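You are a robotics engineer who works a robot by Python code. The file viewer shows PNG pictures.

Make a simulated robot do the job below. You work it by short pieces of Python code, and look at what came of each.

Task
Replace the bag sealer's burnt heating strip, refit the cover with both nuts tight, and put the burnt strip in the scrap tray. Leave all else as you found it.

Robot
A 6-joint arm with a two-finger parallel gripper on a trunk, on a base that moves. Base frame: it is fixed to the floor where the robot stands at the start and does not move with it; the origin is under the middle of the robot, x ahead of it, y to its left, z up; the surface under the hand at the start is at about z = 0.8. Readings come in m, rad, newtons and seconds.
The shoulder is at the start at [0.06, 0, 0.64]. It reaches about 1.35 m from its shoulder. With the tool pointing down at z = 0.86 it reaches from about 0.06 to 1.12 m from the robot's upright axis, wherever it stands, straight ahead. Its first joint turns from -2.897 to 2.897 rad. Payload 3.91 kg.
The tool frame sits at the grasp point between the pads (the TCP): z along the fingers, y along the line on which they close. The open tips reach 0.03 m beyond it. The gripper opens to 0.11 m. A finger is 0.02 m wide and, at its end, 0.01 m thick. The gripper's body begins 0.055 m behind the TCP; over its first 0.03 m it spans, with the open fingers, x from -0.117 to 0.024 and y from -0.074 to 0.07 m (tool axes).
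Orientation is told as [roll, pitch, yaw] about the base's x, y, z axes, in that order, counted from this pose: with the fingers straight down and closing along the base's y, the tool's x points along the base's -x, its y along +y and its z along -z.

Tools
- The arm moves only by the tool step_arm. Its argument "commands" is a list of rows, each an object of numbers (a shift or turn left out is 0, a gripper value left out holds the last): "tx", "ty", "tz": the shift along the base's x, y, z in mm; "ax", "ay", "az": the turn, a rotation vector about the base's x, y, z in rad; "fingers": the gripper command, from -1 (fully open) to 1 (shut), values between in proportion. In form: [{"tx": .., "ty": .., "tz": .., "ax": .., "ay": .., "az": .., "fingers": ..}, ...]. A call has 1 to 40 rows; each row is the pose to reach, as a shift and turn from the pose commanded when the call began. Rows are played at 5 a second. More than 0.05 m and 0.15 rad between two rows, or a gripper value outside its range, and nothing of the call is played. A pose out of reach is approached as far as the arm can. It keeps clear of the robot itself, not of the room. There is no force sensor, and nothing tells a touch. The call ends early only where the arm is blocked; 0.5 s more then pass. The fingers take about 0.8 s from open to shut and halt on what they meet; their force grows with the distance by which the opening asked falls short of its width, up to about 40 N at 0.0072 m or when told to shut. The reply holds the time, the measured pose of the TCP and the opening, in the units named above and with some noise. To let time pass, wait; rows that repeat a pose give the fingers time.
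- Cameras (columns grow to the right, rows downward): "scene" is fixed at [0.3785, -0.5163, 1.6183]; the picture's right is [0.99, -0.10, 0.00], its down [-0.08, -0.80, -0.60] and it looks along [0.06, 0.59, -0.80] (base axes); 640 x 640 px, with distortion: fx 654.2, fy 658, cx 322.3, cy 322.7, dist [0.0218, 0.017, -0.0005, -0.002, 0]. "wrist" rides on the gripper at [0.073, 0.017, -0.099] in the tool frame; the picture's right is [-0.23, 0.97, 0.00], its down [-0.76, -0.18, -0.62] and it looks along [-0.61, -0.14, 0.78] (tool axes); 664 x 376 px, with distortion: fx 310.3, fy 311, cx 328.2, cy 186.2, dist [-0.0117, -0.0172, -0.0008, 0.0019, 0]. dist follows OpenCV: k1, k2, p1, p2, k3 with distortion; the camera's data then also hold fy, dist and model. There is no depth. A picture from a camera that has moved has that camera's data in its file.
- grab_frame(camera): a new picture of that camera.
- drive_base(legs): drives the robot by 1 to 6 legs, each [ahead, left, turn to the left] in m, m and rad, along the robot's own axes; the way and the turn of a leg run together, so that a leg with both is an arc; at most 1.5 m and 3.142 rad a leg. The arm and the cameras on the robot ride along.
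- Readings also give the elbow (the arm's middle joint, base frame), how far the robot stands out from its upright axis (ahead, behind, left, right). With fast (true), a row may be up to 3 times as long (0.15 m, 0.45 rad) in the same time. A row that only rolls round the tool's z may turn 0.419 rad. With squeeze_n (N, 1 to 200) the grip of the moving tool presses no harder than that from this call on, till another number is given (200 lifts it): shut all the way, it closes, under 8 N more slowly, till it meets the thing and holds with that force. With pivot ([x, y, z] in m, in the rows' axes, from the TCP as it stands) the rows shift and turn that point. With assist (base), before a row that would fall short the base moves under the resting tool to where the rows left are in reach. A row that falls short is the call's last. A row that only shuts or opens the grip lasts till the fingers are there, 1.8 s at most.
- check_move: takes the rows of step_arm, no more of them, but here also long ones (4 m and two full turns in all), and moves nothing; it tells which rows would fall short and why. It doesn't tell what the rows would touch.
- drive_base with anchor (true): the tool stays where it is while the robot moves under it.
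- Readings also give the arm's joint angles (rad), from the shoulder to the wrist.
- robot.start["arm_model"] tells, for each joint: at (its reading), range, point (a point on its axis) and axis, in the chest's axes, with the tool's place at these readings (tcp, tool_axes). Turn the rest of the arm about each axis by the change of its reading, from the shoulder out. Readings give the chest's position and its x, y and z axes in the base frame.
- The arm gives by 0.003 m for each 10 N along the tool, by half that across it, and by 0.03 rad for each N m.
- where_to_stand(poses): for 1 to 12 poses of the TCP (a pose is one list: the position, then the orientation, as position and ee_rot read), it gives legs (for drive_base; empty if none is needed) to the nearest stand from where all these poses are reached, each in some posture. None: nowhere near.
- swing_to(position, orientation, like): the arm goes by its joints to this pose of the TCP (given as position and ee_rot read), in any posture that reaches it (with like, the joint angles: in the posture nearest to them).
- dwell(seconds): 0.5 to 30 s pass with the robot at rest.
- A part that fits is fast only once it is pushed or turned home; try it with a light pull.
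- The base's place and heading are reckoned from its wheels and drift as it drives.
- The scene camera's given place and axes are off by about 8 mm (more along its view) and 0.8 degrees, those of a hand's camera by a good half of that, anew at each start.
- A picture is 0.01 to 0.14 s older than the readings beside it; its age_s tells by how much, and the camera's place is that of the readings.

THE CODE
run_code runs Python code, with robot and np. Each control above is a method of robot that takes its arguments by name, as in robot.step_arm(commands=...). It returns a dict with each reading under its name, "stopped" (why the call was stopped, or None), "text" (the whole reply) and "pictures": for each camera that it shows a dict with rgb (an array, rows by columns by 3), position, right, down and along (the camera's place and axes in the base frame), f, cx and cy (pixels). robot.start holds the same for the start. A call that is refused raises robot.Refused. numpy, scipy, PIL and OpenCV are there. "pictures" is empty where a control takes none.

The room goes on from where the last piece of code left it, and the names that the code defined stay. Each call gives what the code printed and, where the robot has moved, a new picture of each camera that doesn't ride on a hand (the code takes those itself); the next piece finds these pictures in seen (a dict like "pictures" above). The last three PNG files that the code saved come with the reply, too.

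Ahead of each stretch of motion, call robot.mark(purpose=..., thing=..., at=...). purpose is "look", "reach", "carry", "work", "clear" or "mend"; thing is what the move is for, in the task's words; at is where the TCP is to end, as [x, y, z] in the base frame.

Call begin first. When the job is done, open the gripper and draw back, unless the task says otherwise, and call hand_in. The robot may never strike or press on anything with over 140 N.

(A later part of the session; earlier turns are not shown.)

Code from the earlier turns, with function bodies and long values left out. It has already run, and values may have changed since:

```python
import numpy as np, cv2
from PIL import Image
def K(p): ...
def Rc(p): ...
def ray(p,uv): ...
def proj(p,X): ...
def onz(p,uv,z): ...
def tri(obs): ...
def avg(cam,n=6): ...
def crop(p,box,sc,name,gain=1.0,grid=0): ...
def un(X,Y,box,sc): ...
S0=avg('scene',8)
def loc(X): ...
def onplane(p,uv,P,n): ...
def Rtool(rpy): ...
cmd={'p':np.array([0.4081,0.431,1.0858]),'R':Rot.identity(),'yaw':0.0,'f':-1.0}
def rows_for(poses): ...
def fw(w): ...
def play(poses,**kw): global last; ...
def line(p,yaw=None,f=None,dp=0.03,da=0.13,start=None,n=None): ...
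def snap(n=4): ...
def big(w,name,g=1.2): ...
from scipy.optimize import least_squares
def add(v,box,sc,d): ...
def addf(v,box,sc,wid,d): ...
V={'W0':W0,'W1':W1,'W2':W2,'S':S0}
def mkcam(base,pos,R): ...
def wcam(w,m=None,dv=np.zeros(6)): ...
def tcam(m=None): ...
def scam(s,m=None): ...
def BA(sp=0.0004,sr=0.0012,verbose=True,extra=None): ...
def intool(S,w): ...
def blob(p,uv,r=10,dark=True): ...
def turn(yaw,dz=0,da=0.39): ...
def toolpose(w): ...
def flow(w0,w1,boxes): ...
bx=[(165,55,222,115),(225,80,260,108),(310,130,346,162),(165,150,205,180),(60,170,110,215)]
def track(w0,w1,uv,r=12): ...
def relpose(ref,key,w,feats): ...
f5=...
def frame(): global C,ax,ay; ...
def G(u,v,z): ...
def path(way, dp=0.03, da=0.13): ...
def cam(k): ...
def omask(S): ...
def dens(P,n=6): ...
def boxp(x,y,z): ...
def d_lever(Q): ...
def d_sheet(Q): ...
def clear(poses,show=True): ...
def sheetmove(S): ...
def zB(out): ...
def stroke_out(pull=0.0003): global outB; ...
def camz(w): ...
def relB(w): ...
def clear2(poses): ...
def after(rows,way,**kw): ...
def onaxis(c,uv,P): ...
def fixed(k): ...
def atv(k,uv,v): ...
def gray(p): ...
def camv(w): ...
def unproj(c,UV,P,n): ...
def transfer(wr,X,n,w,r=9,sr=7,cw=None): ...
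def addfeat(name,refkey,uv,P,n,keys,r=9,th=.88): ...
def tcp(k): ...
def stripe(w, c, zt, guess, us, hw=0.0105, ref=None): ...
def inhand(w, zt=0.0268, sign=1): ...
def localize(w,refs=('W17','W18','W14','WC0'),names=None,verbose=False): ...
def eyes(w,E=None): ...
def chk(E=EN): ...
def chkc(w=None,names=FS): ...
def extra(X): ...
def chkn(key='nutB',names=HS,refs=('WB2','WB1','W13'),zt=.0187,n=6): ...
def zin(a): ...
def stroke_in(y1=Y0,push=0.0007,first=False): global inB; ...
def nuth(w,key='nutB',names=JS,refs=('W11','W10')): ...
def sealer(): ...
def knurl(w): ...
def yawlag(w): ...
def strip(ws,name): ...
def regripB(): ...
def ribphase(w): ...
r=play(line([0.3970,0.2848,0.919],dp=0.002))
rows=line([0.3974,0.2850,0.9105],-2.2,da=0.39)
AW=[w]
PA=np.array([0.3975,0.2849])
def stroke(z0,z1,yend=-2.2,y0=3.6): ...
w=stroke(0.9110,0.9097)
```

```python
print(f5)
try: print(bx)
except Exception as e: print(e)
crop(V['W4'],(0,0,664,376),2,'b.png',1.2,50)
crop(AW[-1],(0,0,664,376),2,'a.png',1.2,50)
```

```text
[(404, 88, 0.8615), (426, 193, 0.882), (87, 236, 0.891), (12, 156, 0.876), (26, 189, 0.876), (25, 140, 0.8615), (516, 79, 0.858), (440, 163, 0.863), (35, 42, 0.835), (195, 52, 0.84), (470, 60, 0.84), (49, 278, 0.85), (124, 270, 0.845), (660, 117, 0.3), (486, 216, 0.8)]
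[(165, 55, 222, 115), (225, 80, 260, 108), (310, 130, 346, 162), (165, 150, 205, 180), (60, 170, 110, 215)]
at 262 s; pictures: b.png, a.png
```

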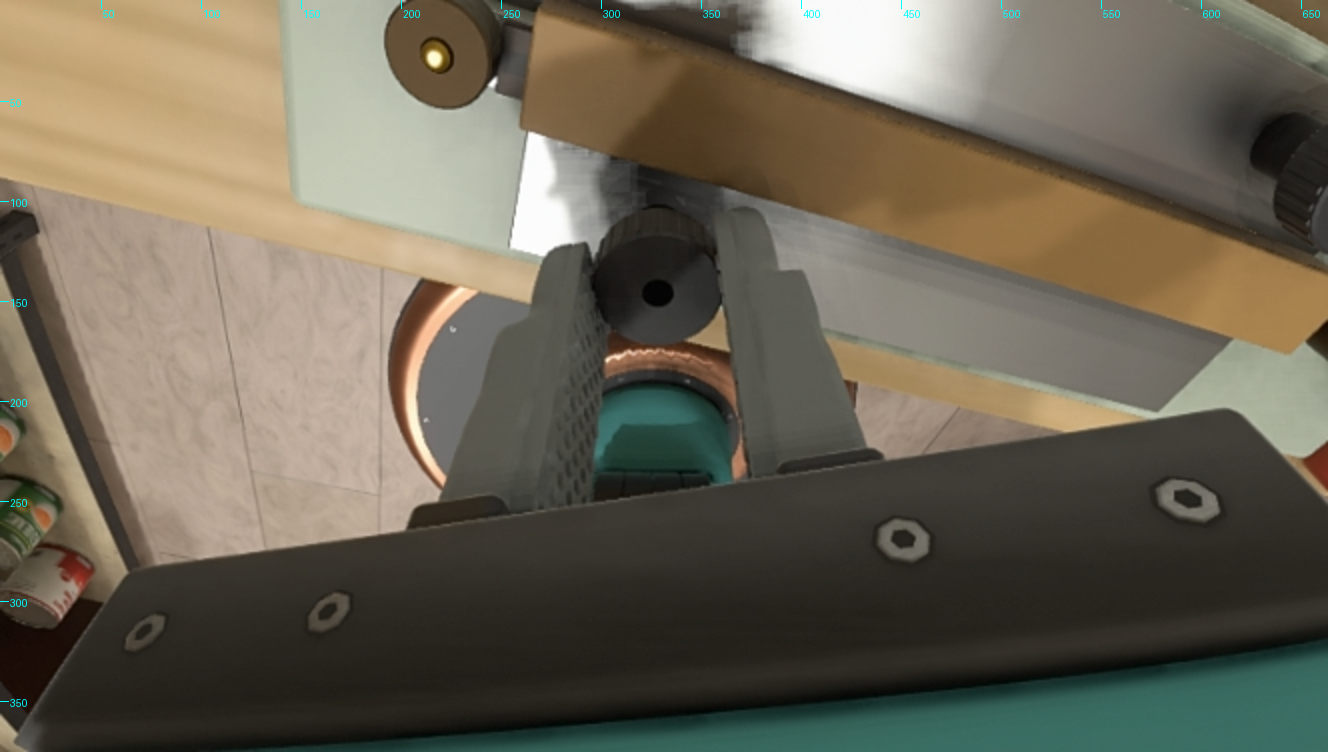

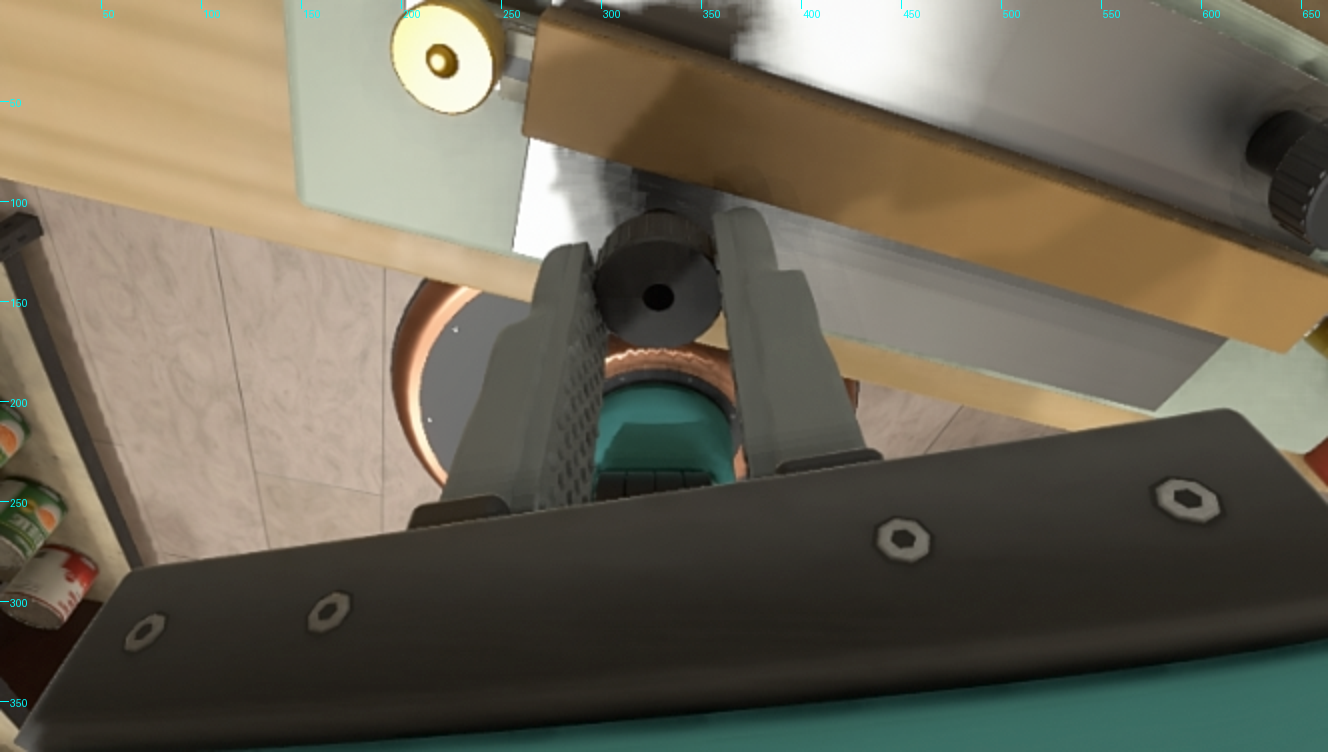

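```python
fa=[(149,102,0.858),(220,30,0.882),(262,67,0.876),(256,126,0.8615),(578,205,0.8615),(642,175,0.876),(628,72,0.865),(190,247,0.0),(126,235,0.0),(227,164,0.35),(214,210,0.35),(16,112,0.4),(428,192,0.75),(650,225,0.858)]
def nutz(ref,w,feats=fa):
    c=wcam(ref,dv=np.zeros(6));X=[onz(c,(u,v),z) for u,v,z in feats]
    uv=[];XX=[]
    for (u,v,z),x in zip(feats,X):
        try: uv.append(track(ref,w,(u,v))[0]);XX.append(x)
        except Exception as e: pass
    f=lambda d:(proj(wcam(ref,dv=d),XX)-np.array(uv)).ravel()
    r=least_squares(f,np.zeros(6),x_scale=.001,loss='soft_l1',f_scale=.2)
    out=[]
    b0,_=blob(ref,(328,146),14);N=onz(c,b0,0.8927)
    c1=wcam(ref,dv=r.x);b,_=blob(w,(328,146),14)
    o,d=ray(c1,b);t=((N-o)[:2]@d[:2])/(d[:2]@d[:2])
    return (r.x*1000).round(2),((o+t*d-N)*1000).round(2),np.abs(r.fun).max().round(2),len(uv)
print(nutz(AW[1],AW[0]))
print(nutz(AW[1],V['W4'],[fa[i] for i in (0,1,7,8,9,10,11,12,13)]))
print(nutz(AW[1],V['W4']))
```

```text
(array([-0.31, -0.09,  2.69, -4.92, -4.12,  5.3 ]), array([-0.65,  0.76, -1.68]), np.float64(3.48), 14)
(array([-0.49, -0.62, -1.58, -0.85, -0.51,  3.8 ]), array([ 0.02, -0.02, -2.04]), np.float64(0.3), 8)
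(array([-0.87, -1.12, -1.12,  1.04, -1.22,  4.68]), array([ 0.09, -0.11, -0.61]), np.float64(2.07), 13)
at 262 s; pictures: none, as the robot has not moved
```

```python
fb=[fa[i] for i in (0,1,7,8,9,10,11,12,13)]
print(nutz(AW[1],AW[0],fb))
robot.mark(purpose='work',thing='left cover nut',at=[0.3975,0.2849,0.9092])
w=stroke(0.9105,0.9095);print(nutz(AW[1],w,fb))
if yawlag(w)[0]<0.012:
    w=stroke(0.9101,0.9092);print(nutz(AW[1],w,fb))
S=sealer()
crop(w,(200,20,460,240),4,'a.png',1.5)
```

```text
(array([-0.68,  0.04,  2.21, -6.57, -3.96,  4.06]), array([-0.85,  1.  , -1.81]), np.float64(0.4), 9)
t 266.3 stop None cmd [0.3975 0.2849 0.9105] 3.6 meas [0.3971, 0.2859, 0.9112] [0.004, -0.001, -2.677] w 0.038 q [-0.705, -0.243, 0.0, 2.1, -0.003, 1.285, -2.899]
t 270.3 stop None cmd [0.3975 0.2849 0.9095] -2.2 meas [0.3983, 0.2848, 0.9093] [-0.002, 0.002, -2.202] w 0.0261 q [-0.703, -0.243, 0.0, 2.101, 0.002, 1.281, 2.904]
[0.3981 0.285  0.9089] (np.float64(-0.0045), -0.002) (array([328.54560296, 147.80659556]), np.float64(155.72881355932205))
(array([-0.02, -0.31, -0.93,  2.9 , -0.11, -0.97]), array([ 0.09, -0.11, -0.82]), np.float64(0.14), 9)
t 274.1 stop None cmd [0.3975 0.2849 0.9101] 3.6 meas [0.3974, 0.2853, 0.9101] [-0.002, -0.002, -2.676] w 0.0379 q [-0.703, -0.243, 0.0, 2.1, 0.002, 1.283, -2.904]
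t 278.1 stop None cmd [0.3975 0.2849 0.9092] -2.2 meas [0.3976, 0.2852, 0.9092] [0.001, 0.002, -2.2] w 0.0258 q [-0.703, -0.243, 0.0, 2.101, -0.002, 1.279, 2.904]
[0.3985 0.2857 0.9071] (np.float64(-0.0014), 0.0) (array([328.90823429, 147.93885855]), np.float64(153.0983606557377))
(array([-0.03,  0.13, -1.43,  0.26, -3.14,  0.54]), array([ 0.01, -0.01, -1.71]), np.float64(0.46), 9)
sealer [(-0.01, 0.17, 0.991), (-0.11, 0.03, 0.998), (1.78, 2.74, 0.843), (0.01, 0.04, 0.991), (-0.06, -0.06, 0.998)]
at 278 s; pictures: scene, a.png
```

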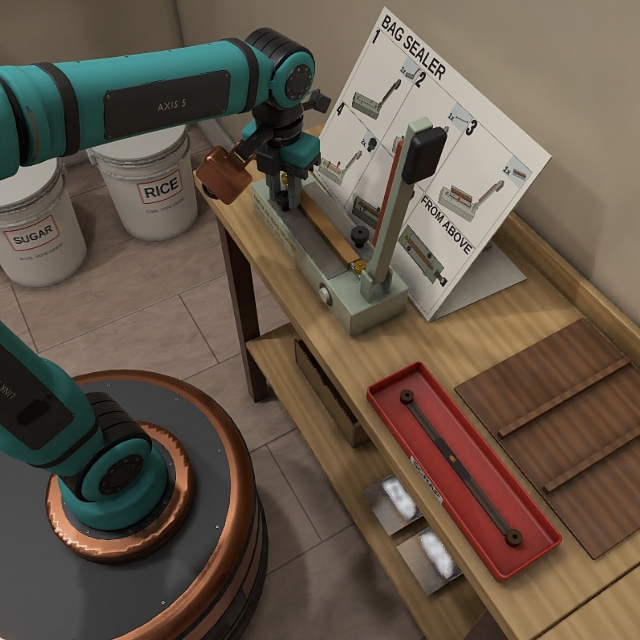

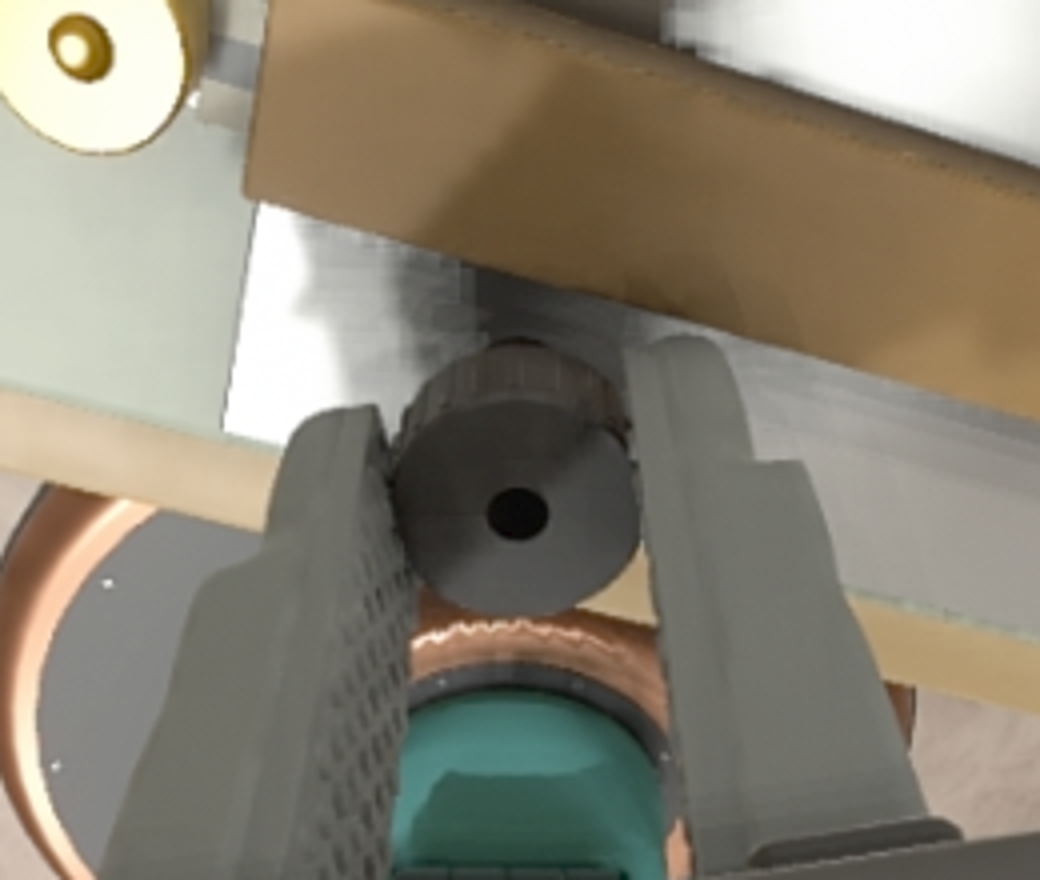

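```python
robot.mark(purpose='work',thing='left cover nut',at=[0.3975,0.2849,0.9095])
w=stroke(0.9100,0.9096,yend=0.7)
print(relpose(V['W5'],'W5',w,f5[:-2]))
TW=[w]
crop(w,(200,20,460,240),4,'a.png',1.5)
```

```text
t 281.9 stop None cmd [0.3975 0.2849 0.91  ] 3.6 meas [0.3962, 0.2861, 0.9109] [0.002, 0.004, -2.679] w 0.0376 q [-0.705, -0.244, 0.0, 2.101, -0.003, 1.279, -2.899]
t 284.5 stop None cmd [0.3975 0.2849 0.9096] 0.7 meas [0.3977, 0.2857, 0.9089] [0.001, 0.003, 0.709] w 0.026 q [-0.703, -0.241, 0.0, 2.1, 0.002, 1.285, -0.003]
[0.397  0.2852 0.9099] (np.float64(0.0061), 0.009) (array([328.76641772, 145.75774745]), np.float64(153.27631578947367))
(array([-0.01, -0.01,  0.13, -1.05,  4.17,  7.2 ]), array([0.3976, 0.2852, 0.8906]), np.float64(4.22))
at 285 s; pictures: scene, a.png
```

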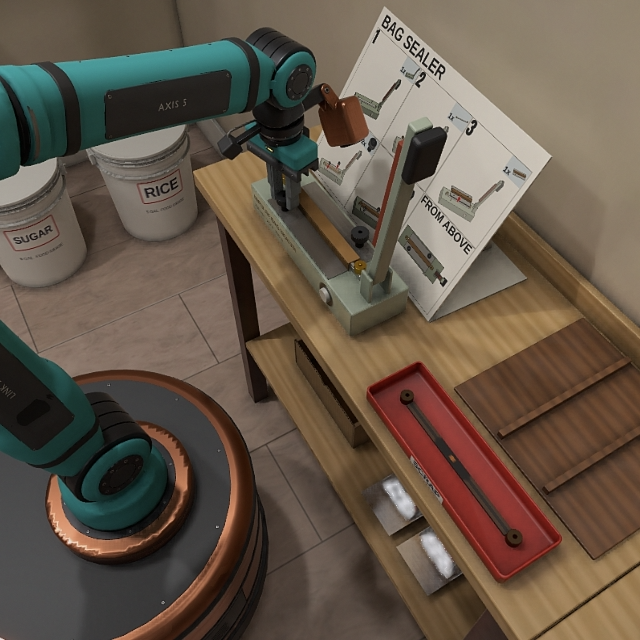

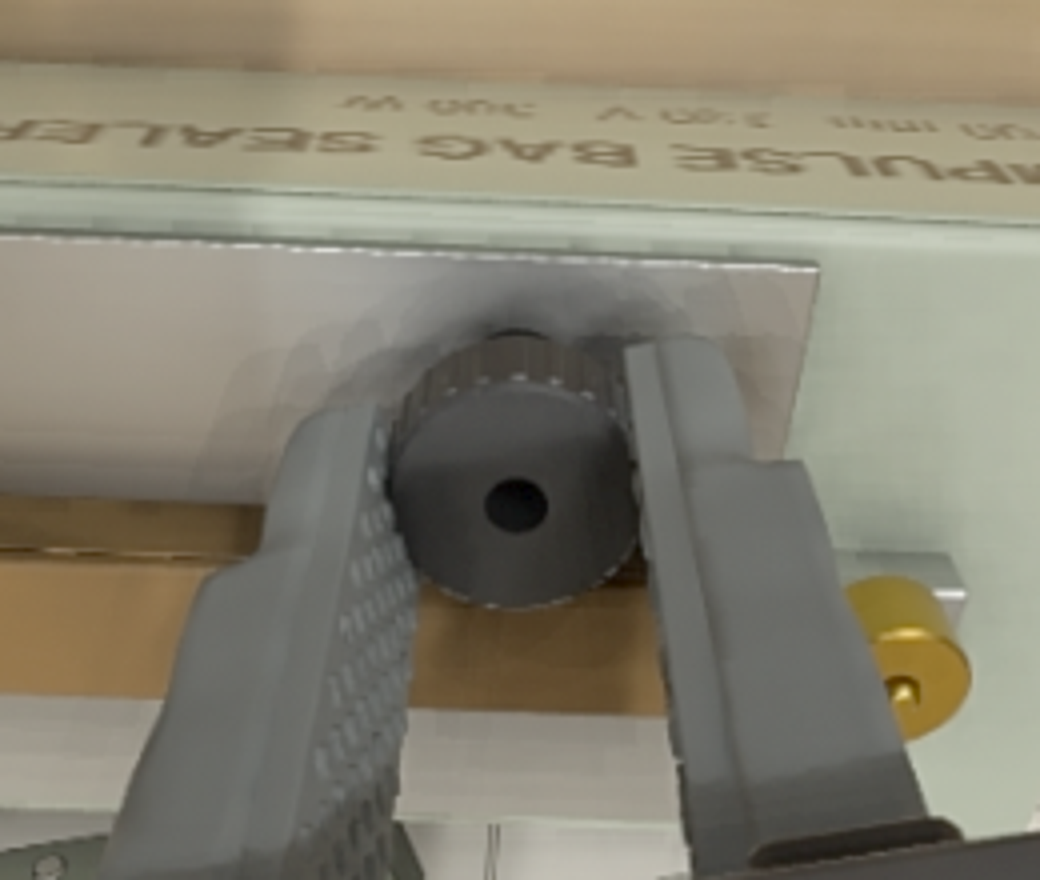

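```python
robot.mark(purpose='work',thing='left cover nut',at=[0.3975,0.2849,0.9094])
for y in (0.1,-0.5,-1.1):
    play(line([*PA,0.9094],y,da=0.15))
    w=snap(4);TW.append(w);L=yawlag(w);print('   lag',L,camz(w),blob(w,(329,146)))
    if min(L)>0.018: break
S=sealer()
strip(TW,'a.png')
```

```text
t 285.9 stop None cmd [0.3975 0.2849 0.9094] 0.1 meas [0.3978, 0.2855, 0.9089] [0.0, 0.001, 0.108] w 0.026 q [-0.702, -0.241, 0.0, 2.1, 0.002, 1.283, 0.592]
   lag (np.float64(0.0076), 0.008) [0.3968 0.2847 0.909 ] (array([328.31091441, 145.66940646]), np.float64(150.63095238095238))
t 287.2 stop None cmd [0.3975 0.2849 0.9094] -0.5 meas [0.3977, 0.2853, 0.9088] [0.001, 0.002, -0.489] w 0.026 q [-0.702, -0.243, 0.0, 2.1, 0.0, 1.283, 1.19]
   lag (np.float64(0.0097), 0.011) [0.3967 0.285  0.91  ] (array([328.39286872, 146.3304376 ]), np.float64(154.25))
t 288.4 stop None cmd [0.3975 0.2849 0.9094] -1.1 meas [0.3973, 0.2856, 0.9088] [0.001, 0.0, -1.082] w 0.0257 q [-0.703, -0.243, 0.0, 2.101, 0.0, 1.281, 1.784]
   lag (np.float64(0.0178), 0.018) [0.3976 0.2859 0.9079] (array([328.65560413, 147.06061208]), np.float64(167.73333333333335))
sealer [(-0.05, 0.17, 0.991), (-0.1, 0.03, 0.998), (0.54, 1.12, 0.932), (0.04, 0.11, 0.993), (-0.08, -0.04, 0.998)]
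at 288 s; pictures: scene, a.png
```

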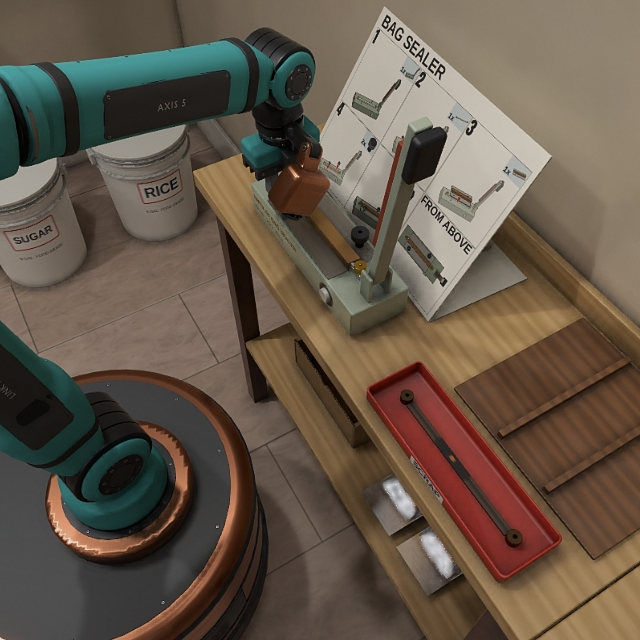

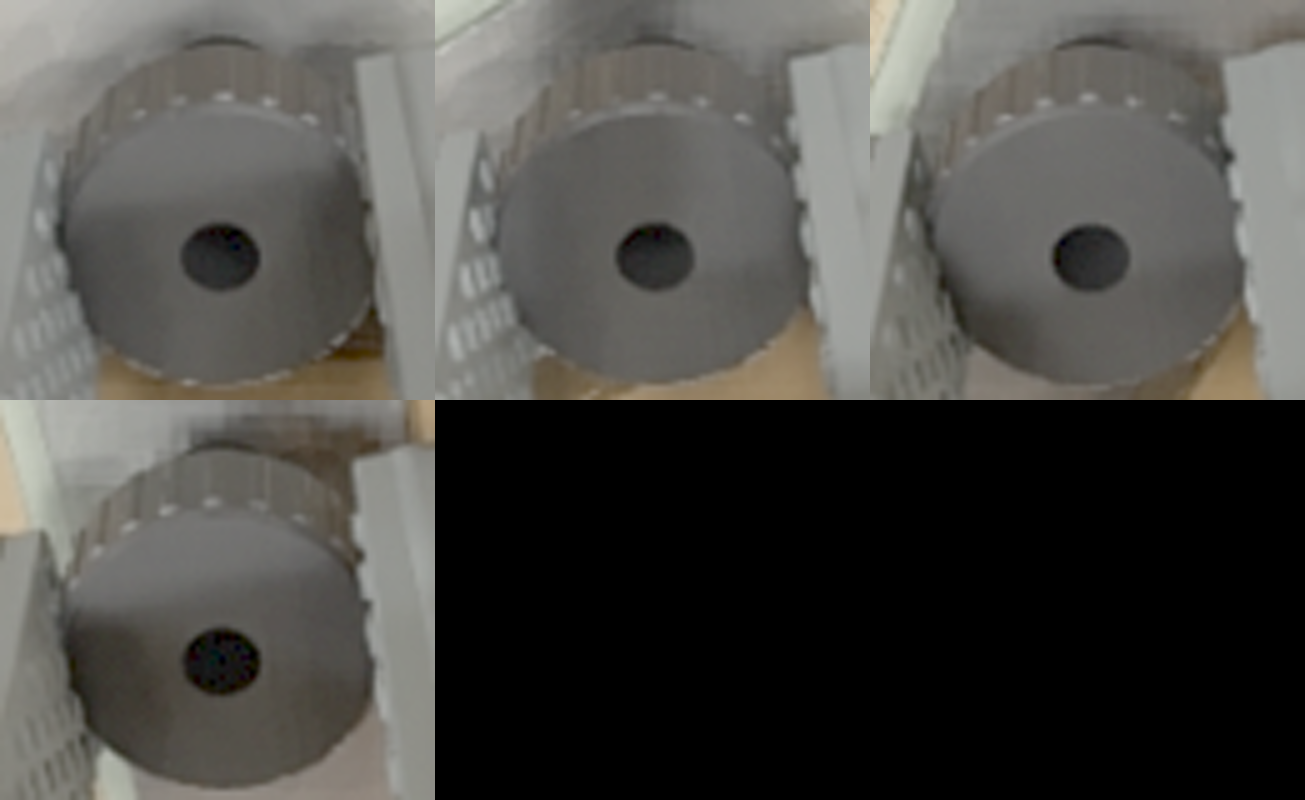

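```python
for y in (-1.55,-2.0):
    play(line([*PA,0.9094],y,da=0.15))
    w=snap(4);TW.append(w);L=yawlag(w);print('   lag',L,camz(w),blob(w,(329,146)))
    if min(L)>0.024: break
S=sealer()
strip(TW,'a.png')
print(nutz(AW[1],w,fb) if abs(cmd['yaw']+2.2)<0.05 else '')
```

```text
t 289.6 stop None cmd [0.3975 0.2849 0.9094] -1.55 meas [0.3973, 0.2859, 0.9088] [0.001, -0.002, -1.531] w 0.0259 q [-0.705, -0.243, 0.0, 2.101, -0.003, 1.281, 2.238]
   lag (np.float64(0.0188), 0.019) [0.3982 0.2849 0.908 ] (array([329.12693452, 147.47886905]), np.float64(160.0))
t 290.6 stop None cmd [0.3975 0.2849 0.9094] -2.0 meas [0.3972, 0.2852, 0.9087] [0.003, -0.003, -1.99] w 0.0259 q [-0.705, -0.243, 0.0, 2.101, -0.005, 1.283, 2.695]
   lag (np.float64(0.0101), 0.01) [0.3983 0.2848 0.9083] (array([328.5728994 , 145.72044324]), np.float64(163.72857142857146))
sealer [(-0.0, 0.17, 0.992), (-0.11, 0.03, 0.999), (-6.9, -3.2, 0.816), (-0.0, 0.04, 0.991), (-0.06, -0.04, 0.998)]
at 291 s; pictures: scene, a.png
```

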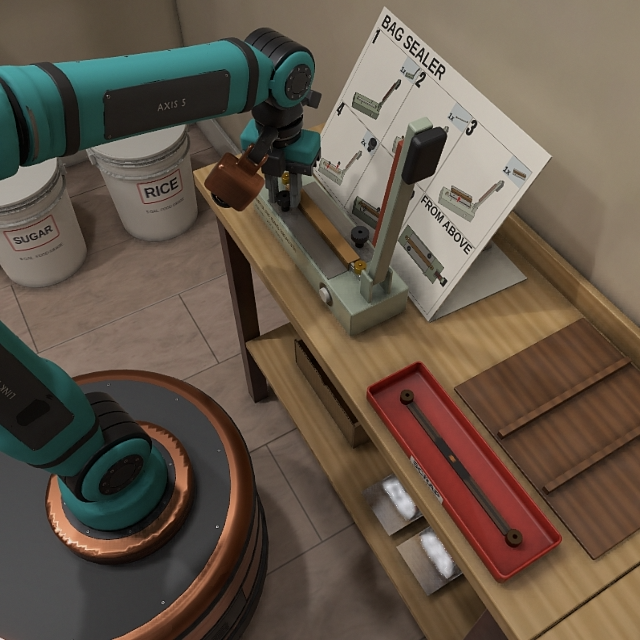

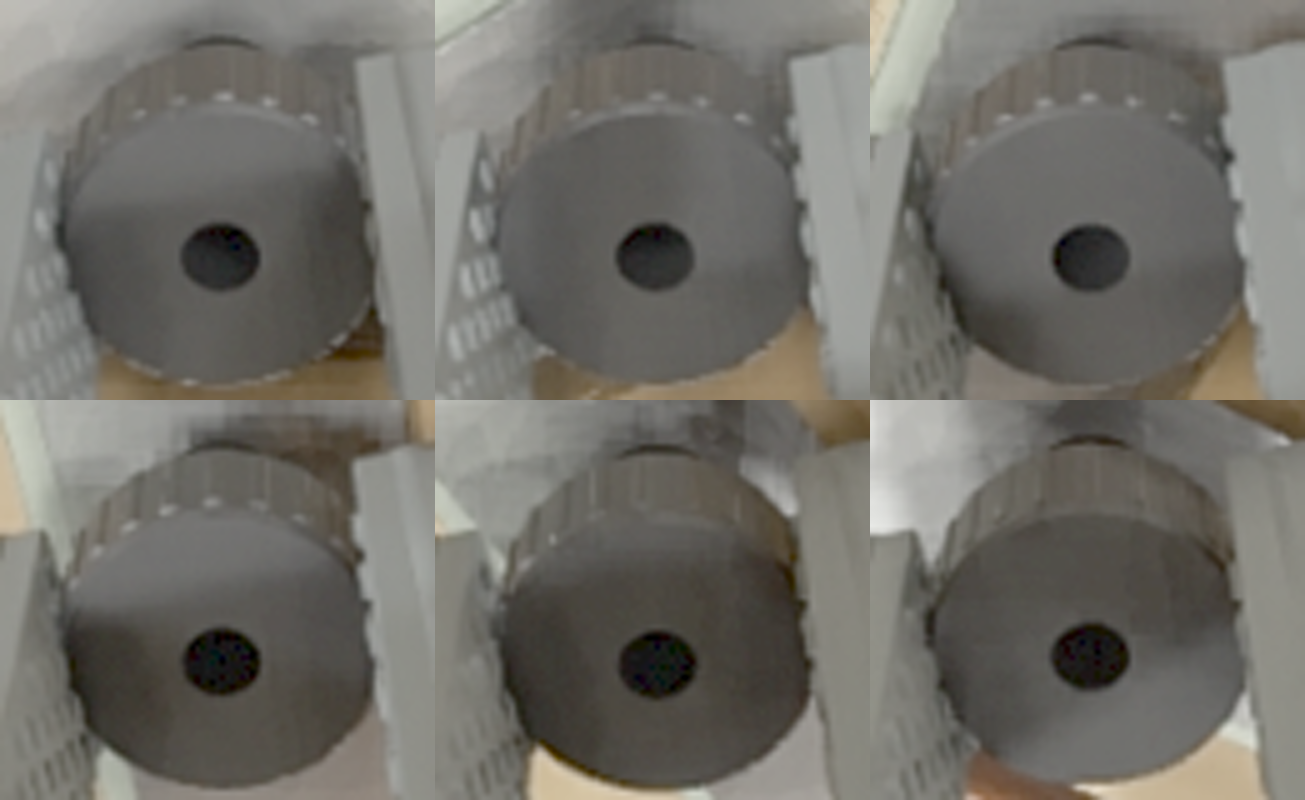

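```python
play(line([*PA,0.9094],-2.2,da=0.1))
w=snap(6);TW.append(w);L=yawlag(w);print('   lag',L,camz(w),blob(w,(329,146)))
print('now ',nutz(AW[1],w,fb));print('orig',nutz(AW[1],V['W4'],fb))
def unroll(w):
    b,_=blob(w,(329,146));T=tcam();C=onz(T,b,0.0187)
    a=np.linspace(-1.3,1.3,520);zs=np.linspace(0.0187,0.032,50)
    P=np.array([[C+[0.0133*np.cos(x),0.0133*np.sin(x),z-0.0187] for x in a+0.23] for z in zs]).reshape(-1,3)
    uv=proj(T,P).reshape(len(zs),len(a),2).astype(np.float32)
    g=cv2.remap(w['rgb'].astype(np.float32).mean(2),uv[...,0],uv[...,1],cv2.INTER_CUBIC)
    from scipy import ndimage as ni
    g=g/ni.gaussian_filter(g,(3,25));return np.clip((g-1)*600+128,0,255).astype(np.uint8)
Image.fromarray(cv2.resize(np.vstack([np.vstack([unroll(x),np.full((3,520),255,np.uint8)]) for x in TW]),None,fx=2,fy=2)).save('b.png')
strip(TW[-3:],'a.png')
```

```text
t 291.5 stop None cmd [0.3975 0.2849 0.9094] -2.2 meas [0.3973, 0.2853, 0.9087] [0.0, 0.004, -2.181] w 0.0265 q [-0.703, -0.244, 0.0, 2.101, 0.0, 1.279, 2.885]
   lag (np.float64(0.0155), 0.019) [0.3966 0.2853 0.9093] (array([328.51522229, 146.04896155]), np.float64(166.5138888888889))
now  (array([-1.4 , -0.02, -2.34, -3.8 , -3.03, 10.15]), array([-0.58,  0.65, -2.12]), np.float64(6.43), 8)
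orig (array([-0.49, -0.62, -1.58, -0.85, -0.51,  3.8 ]), array([ 0.02, -0.02, -2.04]), np.float64(0.3), 8)
at 291 s; pictures: scene, b.png, a.png
```

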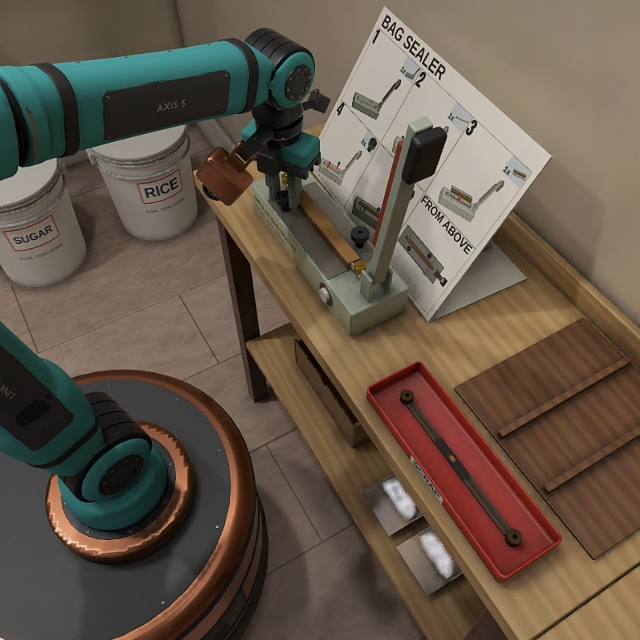

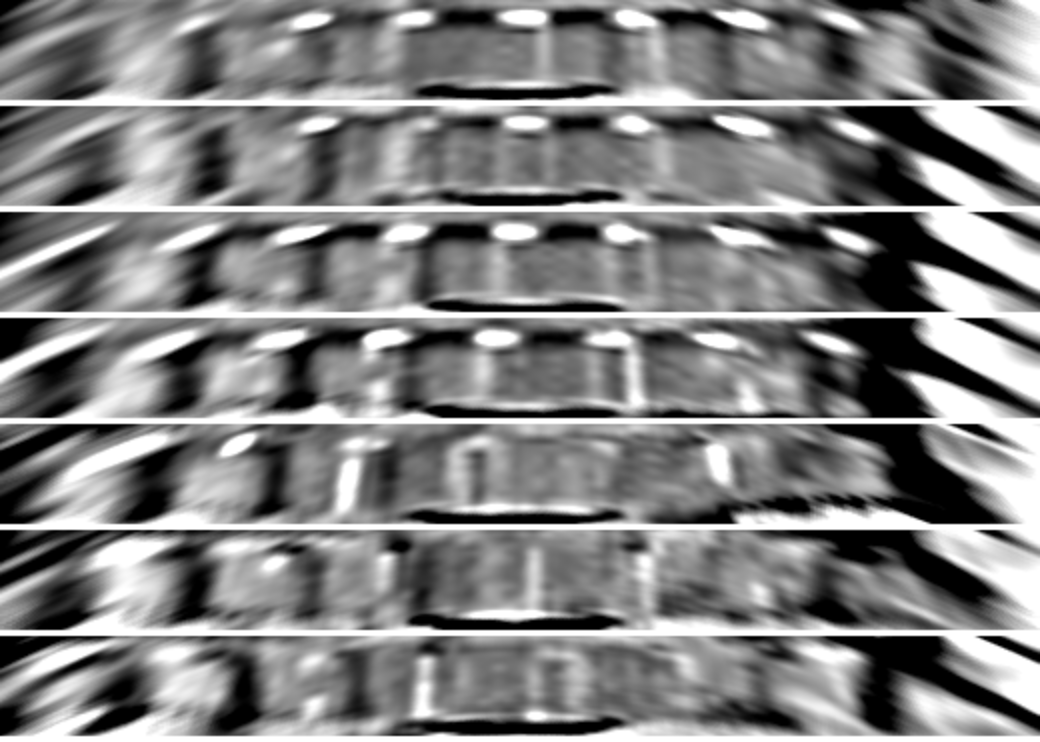

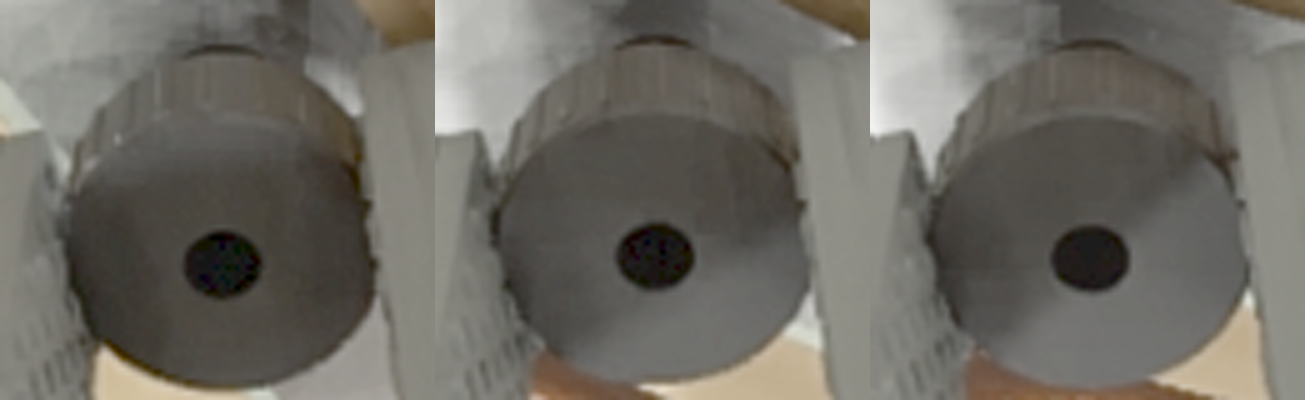

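```python
goal=np.array([0.31,0.29,1.06])
p=cmd['p'].copy();fo=fw(0.042)
rows=[(p,-2.2,fo),(p+[0,0,0.012],-2.2,fo),(p+[0,0,0.035],-2.2,fw(0.05))]
a=rows[-1]
rows+=[(p+[-0.012,0.001,0.065],-2.2,fw(0.07)),(p+[-0.035,0.002,0.098],-2.2,fw(0.09)),(p+[-0.063,0.004,0.128],-2.2,-1),(goal,-2.2,-1)]
clear2(rows)
robot.mark(purpose='clear',thing='left cover nut',at=goal.tolist())
play(rows)
S=avg('scene',8)
print('nutA',blob(S0,(284.3,195.3),4),blob(S,(284.3,195.3),4));print('nutB',blob(S0,(359.8,231.4),4),blob(S,(359.8,231.4),4))
sealer();print(sheetmove(S))
crop(S0,(235,150,425,345),5,'a.png',1.3);crop(S,(235,150,425,345),5,'b.png',1.3)
w=snap(6);crop(w,(0,0,664,376),2,'c.png',1.2)
```

```text
{}
forearm-lever (0.186, 2)
t 293.5 stop None cmd [0.31 0.29 1.06] -2.2 meas [0.3274, 0.2878, 1.0448] [-0.004, -0.003, -2.195] w 0.1094 q [-0.822, -0.34, 0.0, 1.929, 0.002, 1.555, 3.016]
nutA (array([284.35541087, 195.30826224]), np.float64(7.911190053285967)) (array([284.12156078, 195.29814907]), np.float64(8.22633744855967))
nutB (array([359.8094608 , 231.40555739]), np.float64(8.997023809523808)) (array([359.75331565, 231.45269673]), np.float64(8.7))
sealer [(0.13, -0.1, 0.994), (-0.09, 0.01, 0.999), (-0.13, -0.29, 0.972), (-0.05, 0.07, 0.996), (0.01, -0.07, 0.999)]
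[(-0.01, 0.01, 0.999), (-0.01, -0.03, 0.993), (0.02, -0.0, 0.999), (0.02, 0.0, 0.999)]
at 293 s; pictures: scene, a.png, b.png, c.png
```

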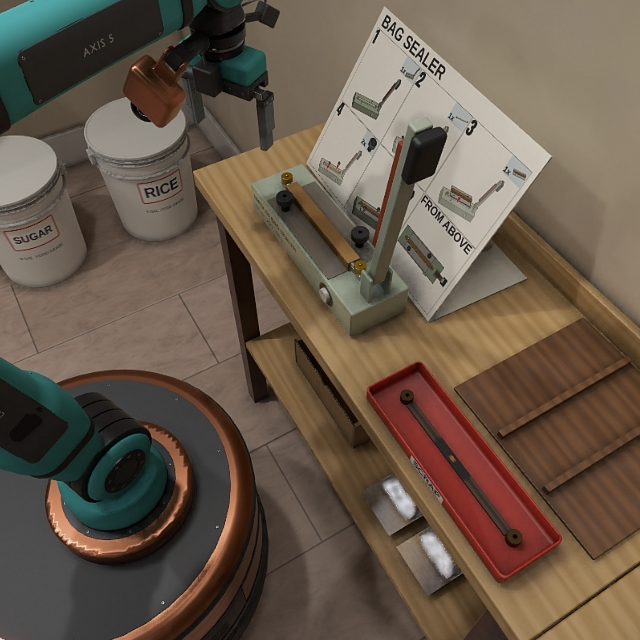

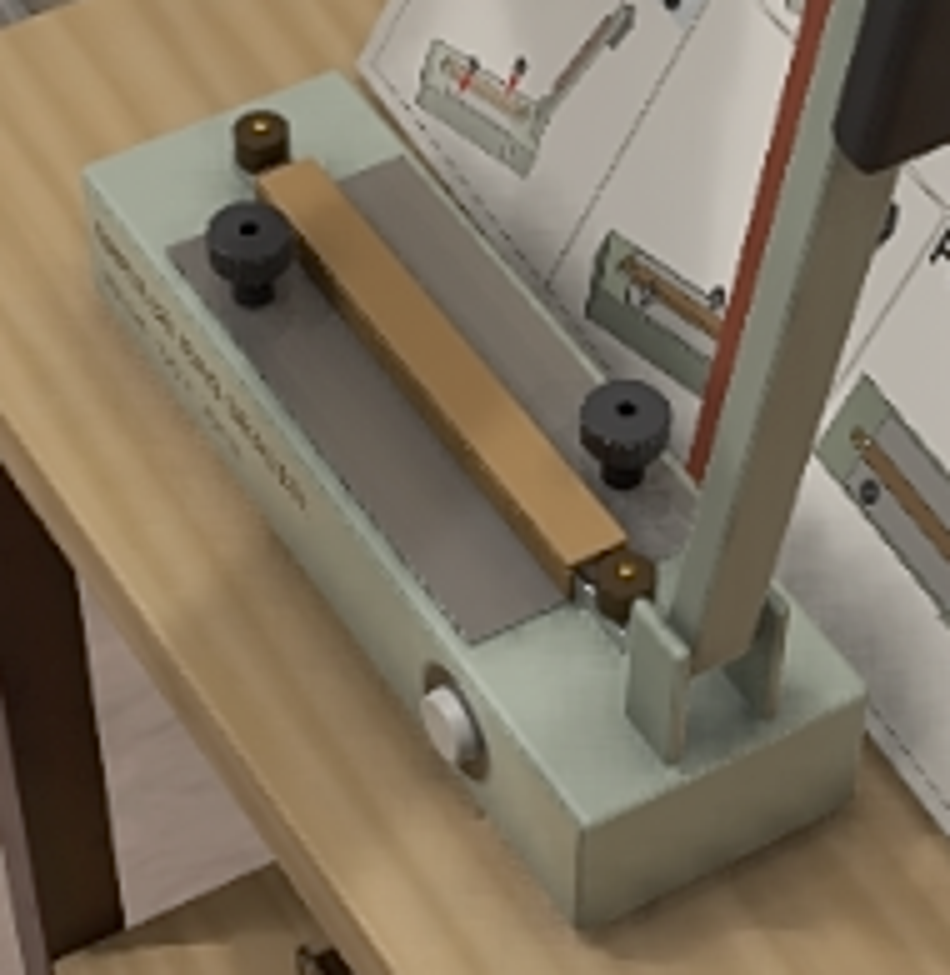

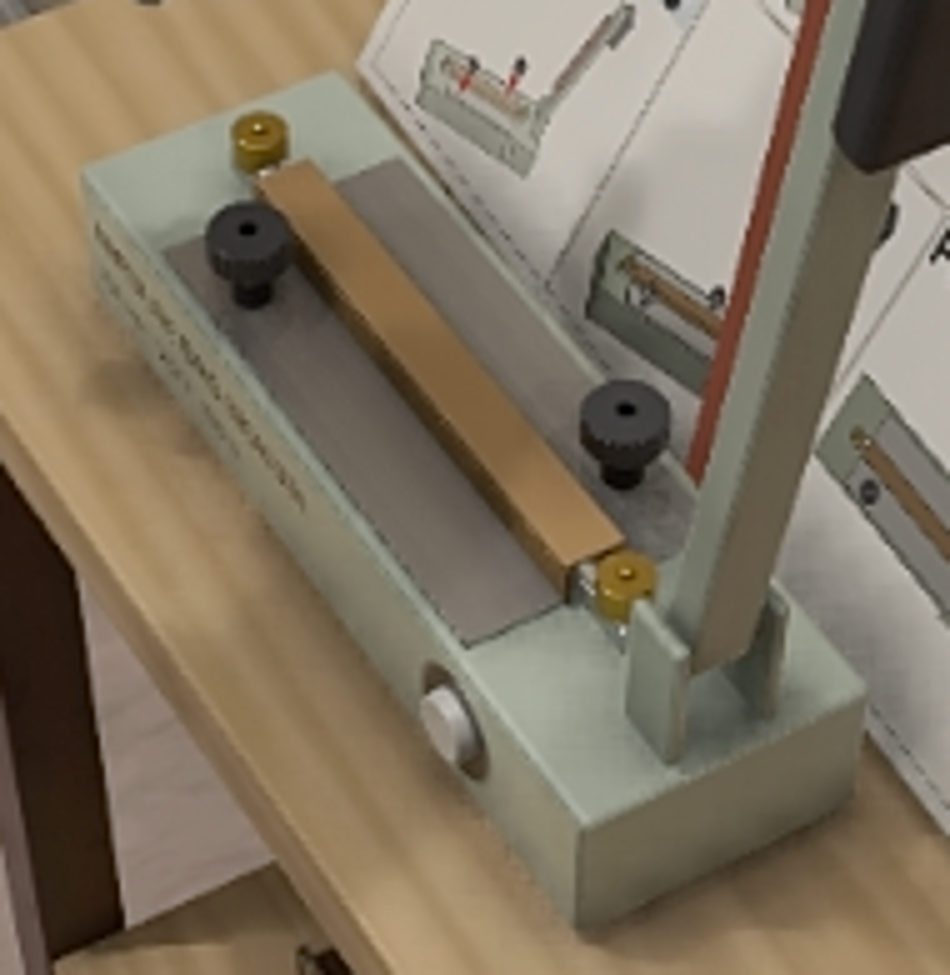

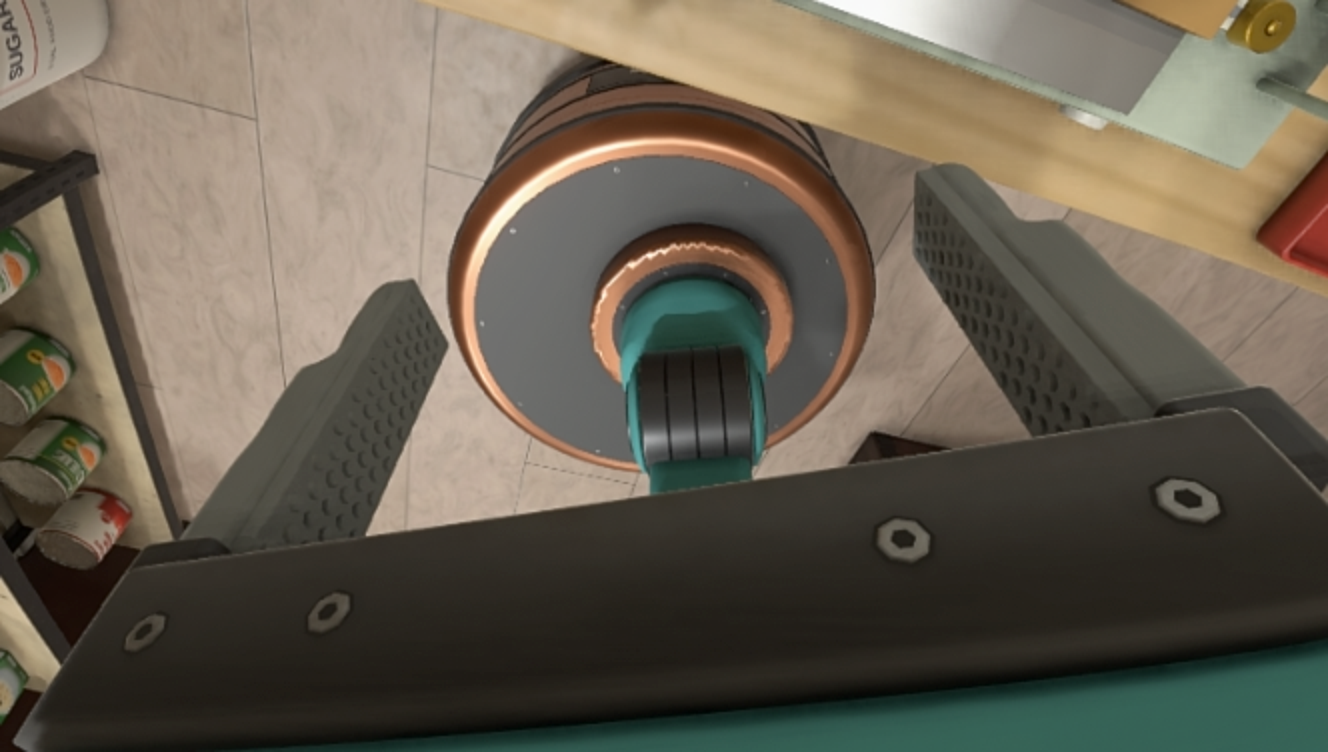

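```python
print(last['text'][:900])
Image.fromarray(np.hstack([S0['rgb'],S['rgb']]).astype(np.uint8)).save('a.png')
print('tray',flow(S0,S,[(365,375,385,400),(490,565,520,590),(545,525,570,550)]))
print('rack',flow(S0,S,[(450,375,475,400),(570,310,600,335),(580,535,615,565)]))
crop(S,(350,340,590,600),4,'b.png',1.2)
```

```text
t: 293.5
position: [0.3274, 0.2878, 1.0448]
ee_rot: [-0.004, -0.003, -2.195]
grip_width: 0.1094
joint angles: [-0.822, -0.34, 0.0, 1.929, 0.002, 1.555, 3.016]
elbow: [-0.0452, -0.1136, 1.2135]
out of reach, approached as far as the arm can: row 7 (row 7: joint 6 at its end (1 is at the shoulder); short by 0.024 m and 0.017 rad)
joints allow a turn about the tool's z of: [0.0, -5.934]
robot x, y, heading: [-0.0011, -0.0, 0.003]
stands out: [0.411, 0.305, 0.362, 0.305]
chest position: [0.0608, 0.0009, 0.6393]
chest axes: [[1.0, -0.0001, -0.0011], [0.0001, 1.0, -0.0002], [0.0011, 0.0002, 1.0]]
tray [(0.0, -0.02, 0.999), (-0.01, -0.05, 0.998), (-0.04, 0.01, 0.997)]
rack [(-0.03, -0.08, 0.997), (-0.0, 0.03, 0.999), (0.02, -0.03, 0.999)]
at 293 s; pictures: a.png, b.png
```

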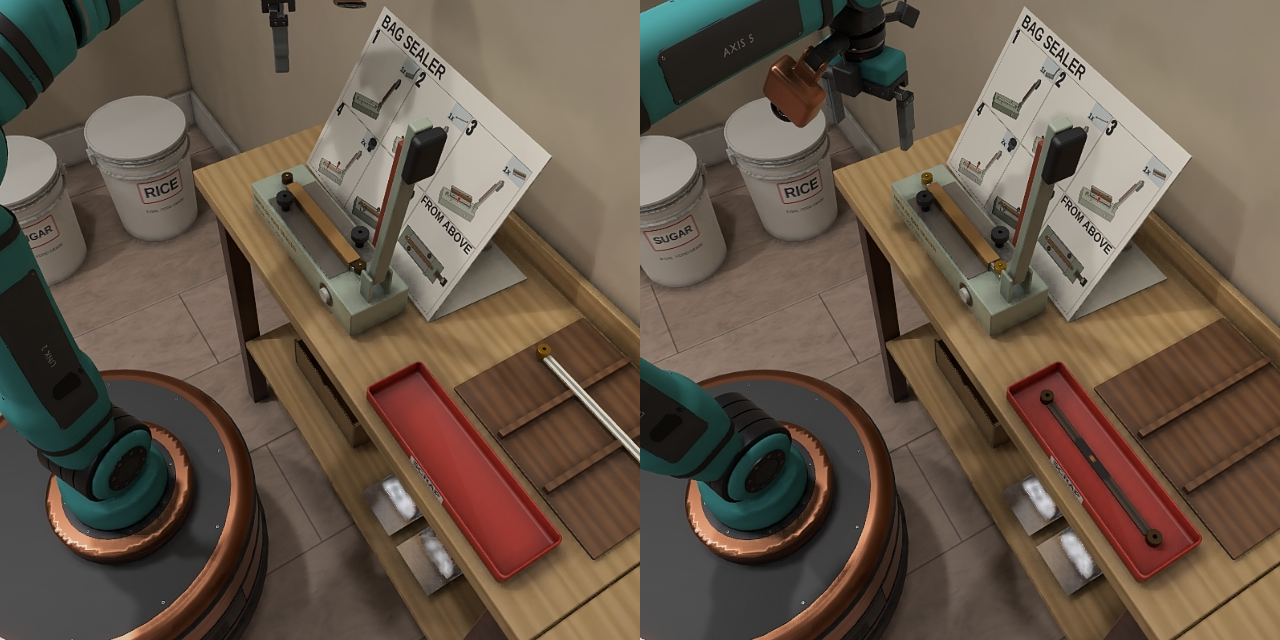

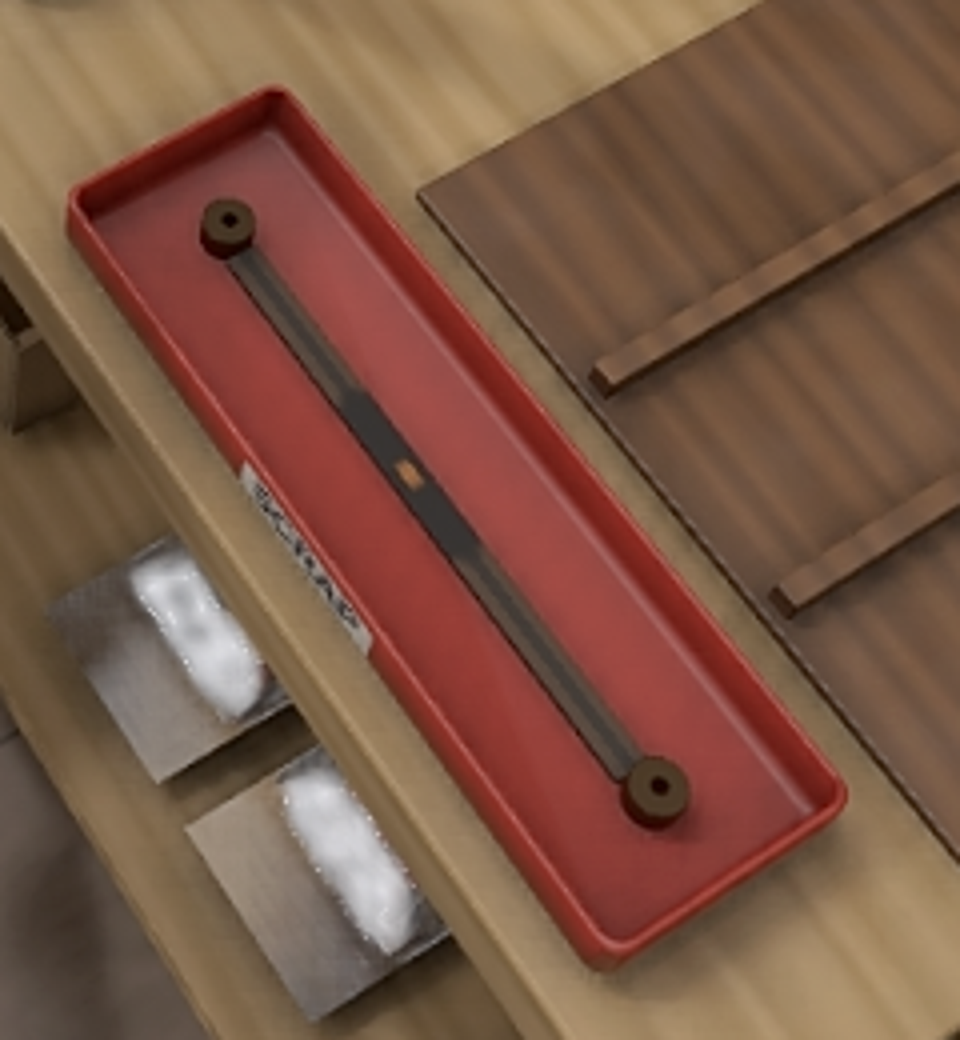

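Request:
hand_in()

```text
Handed in.
```

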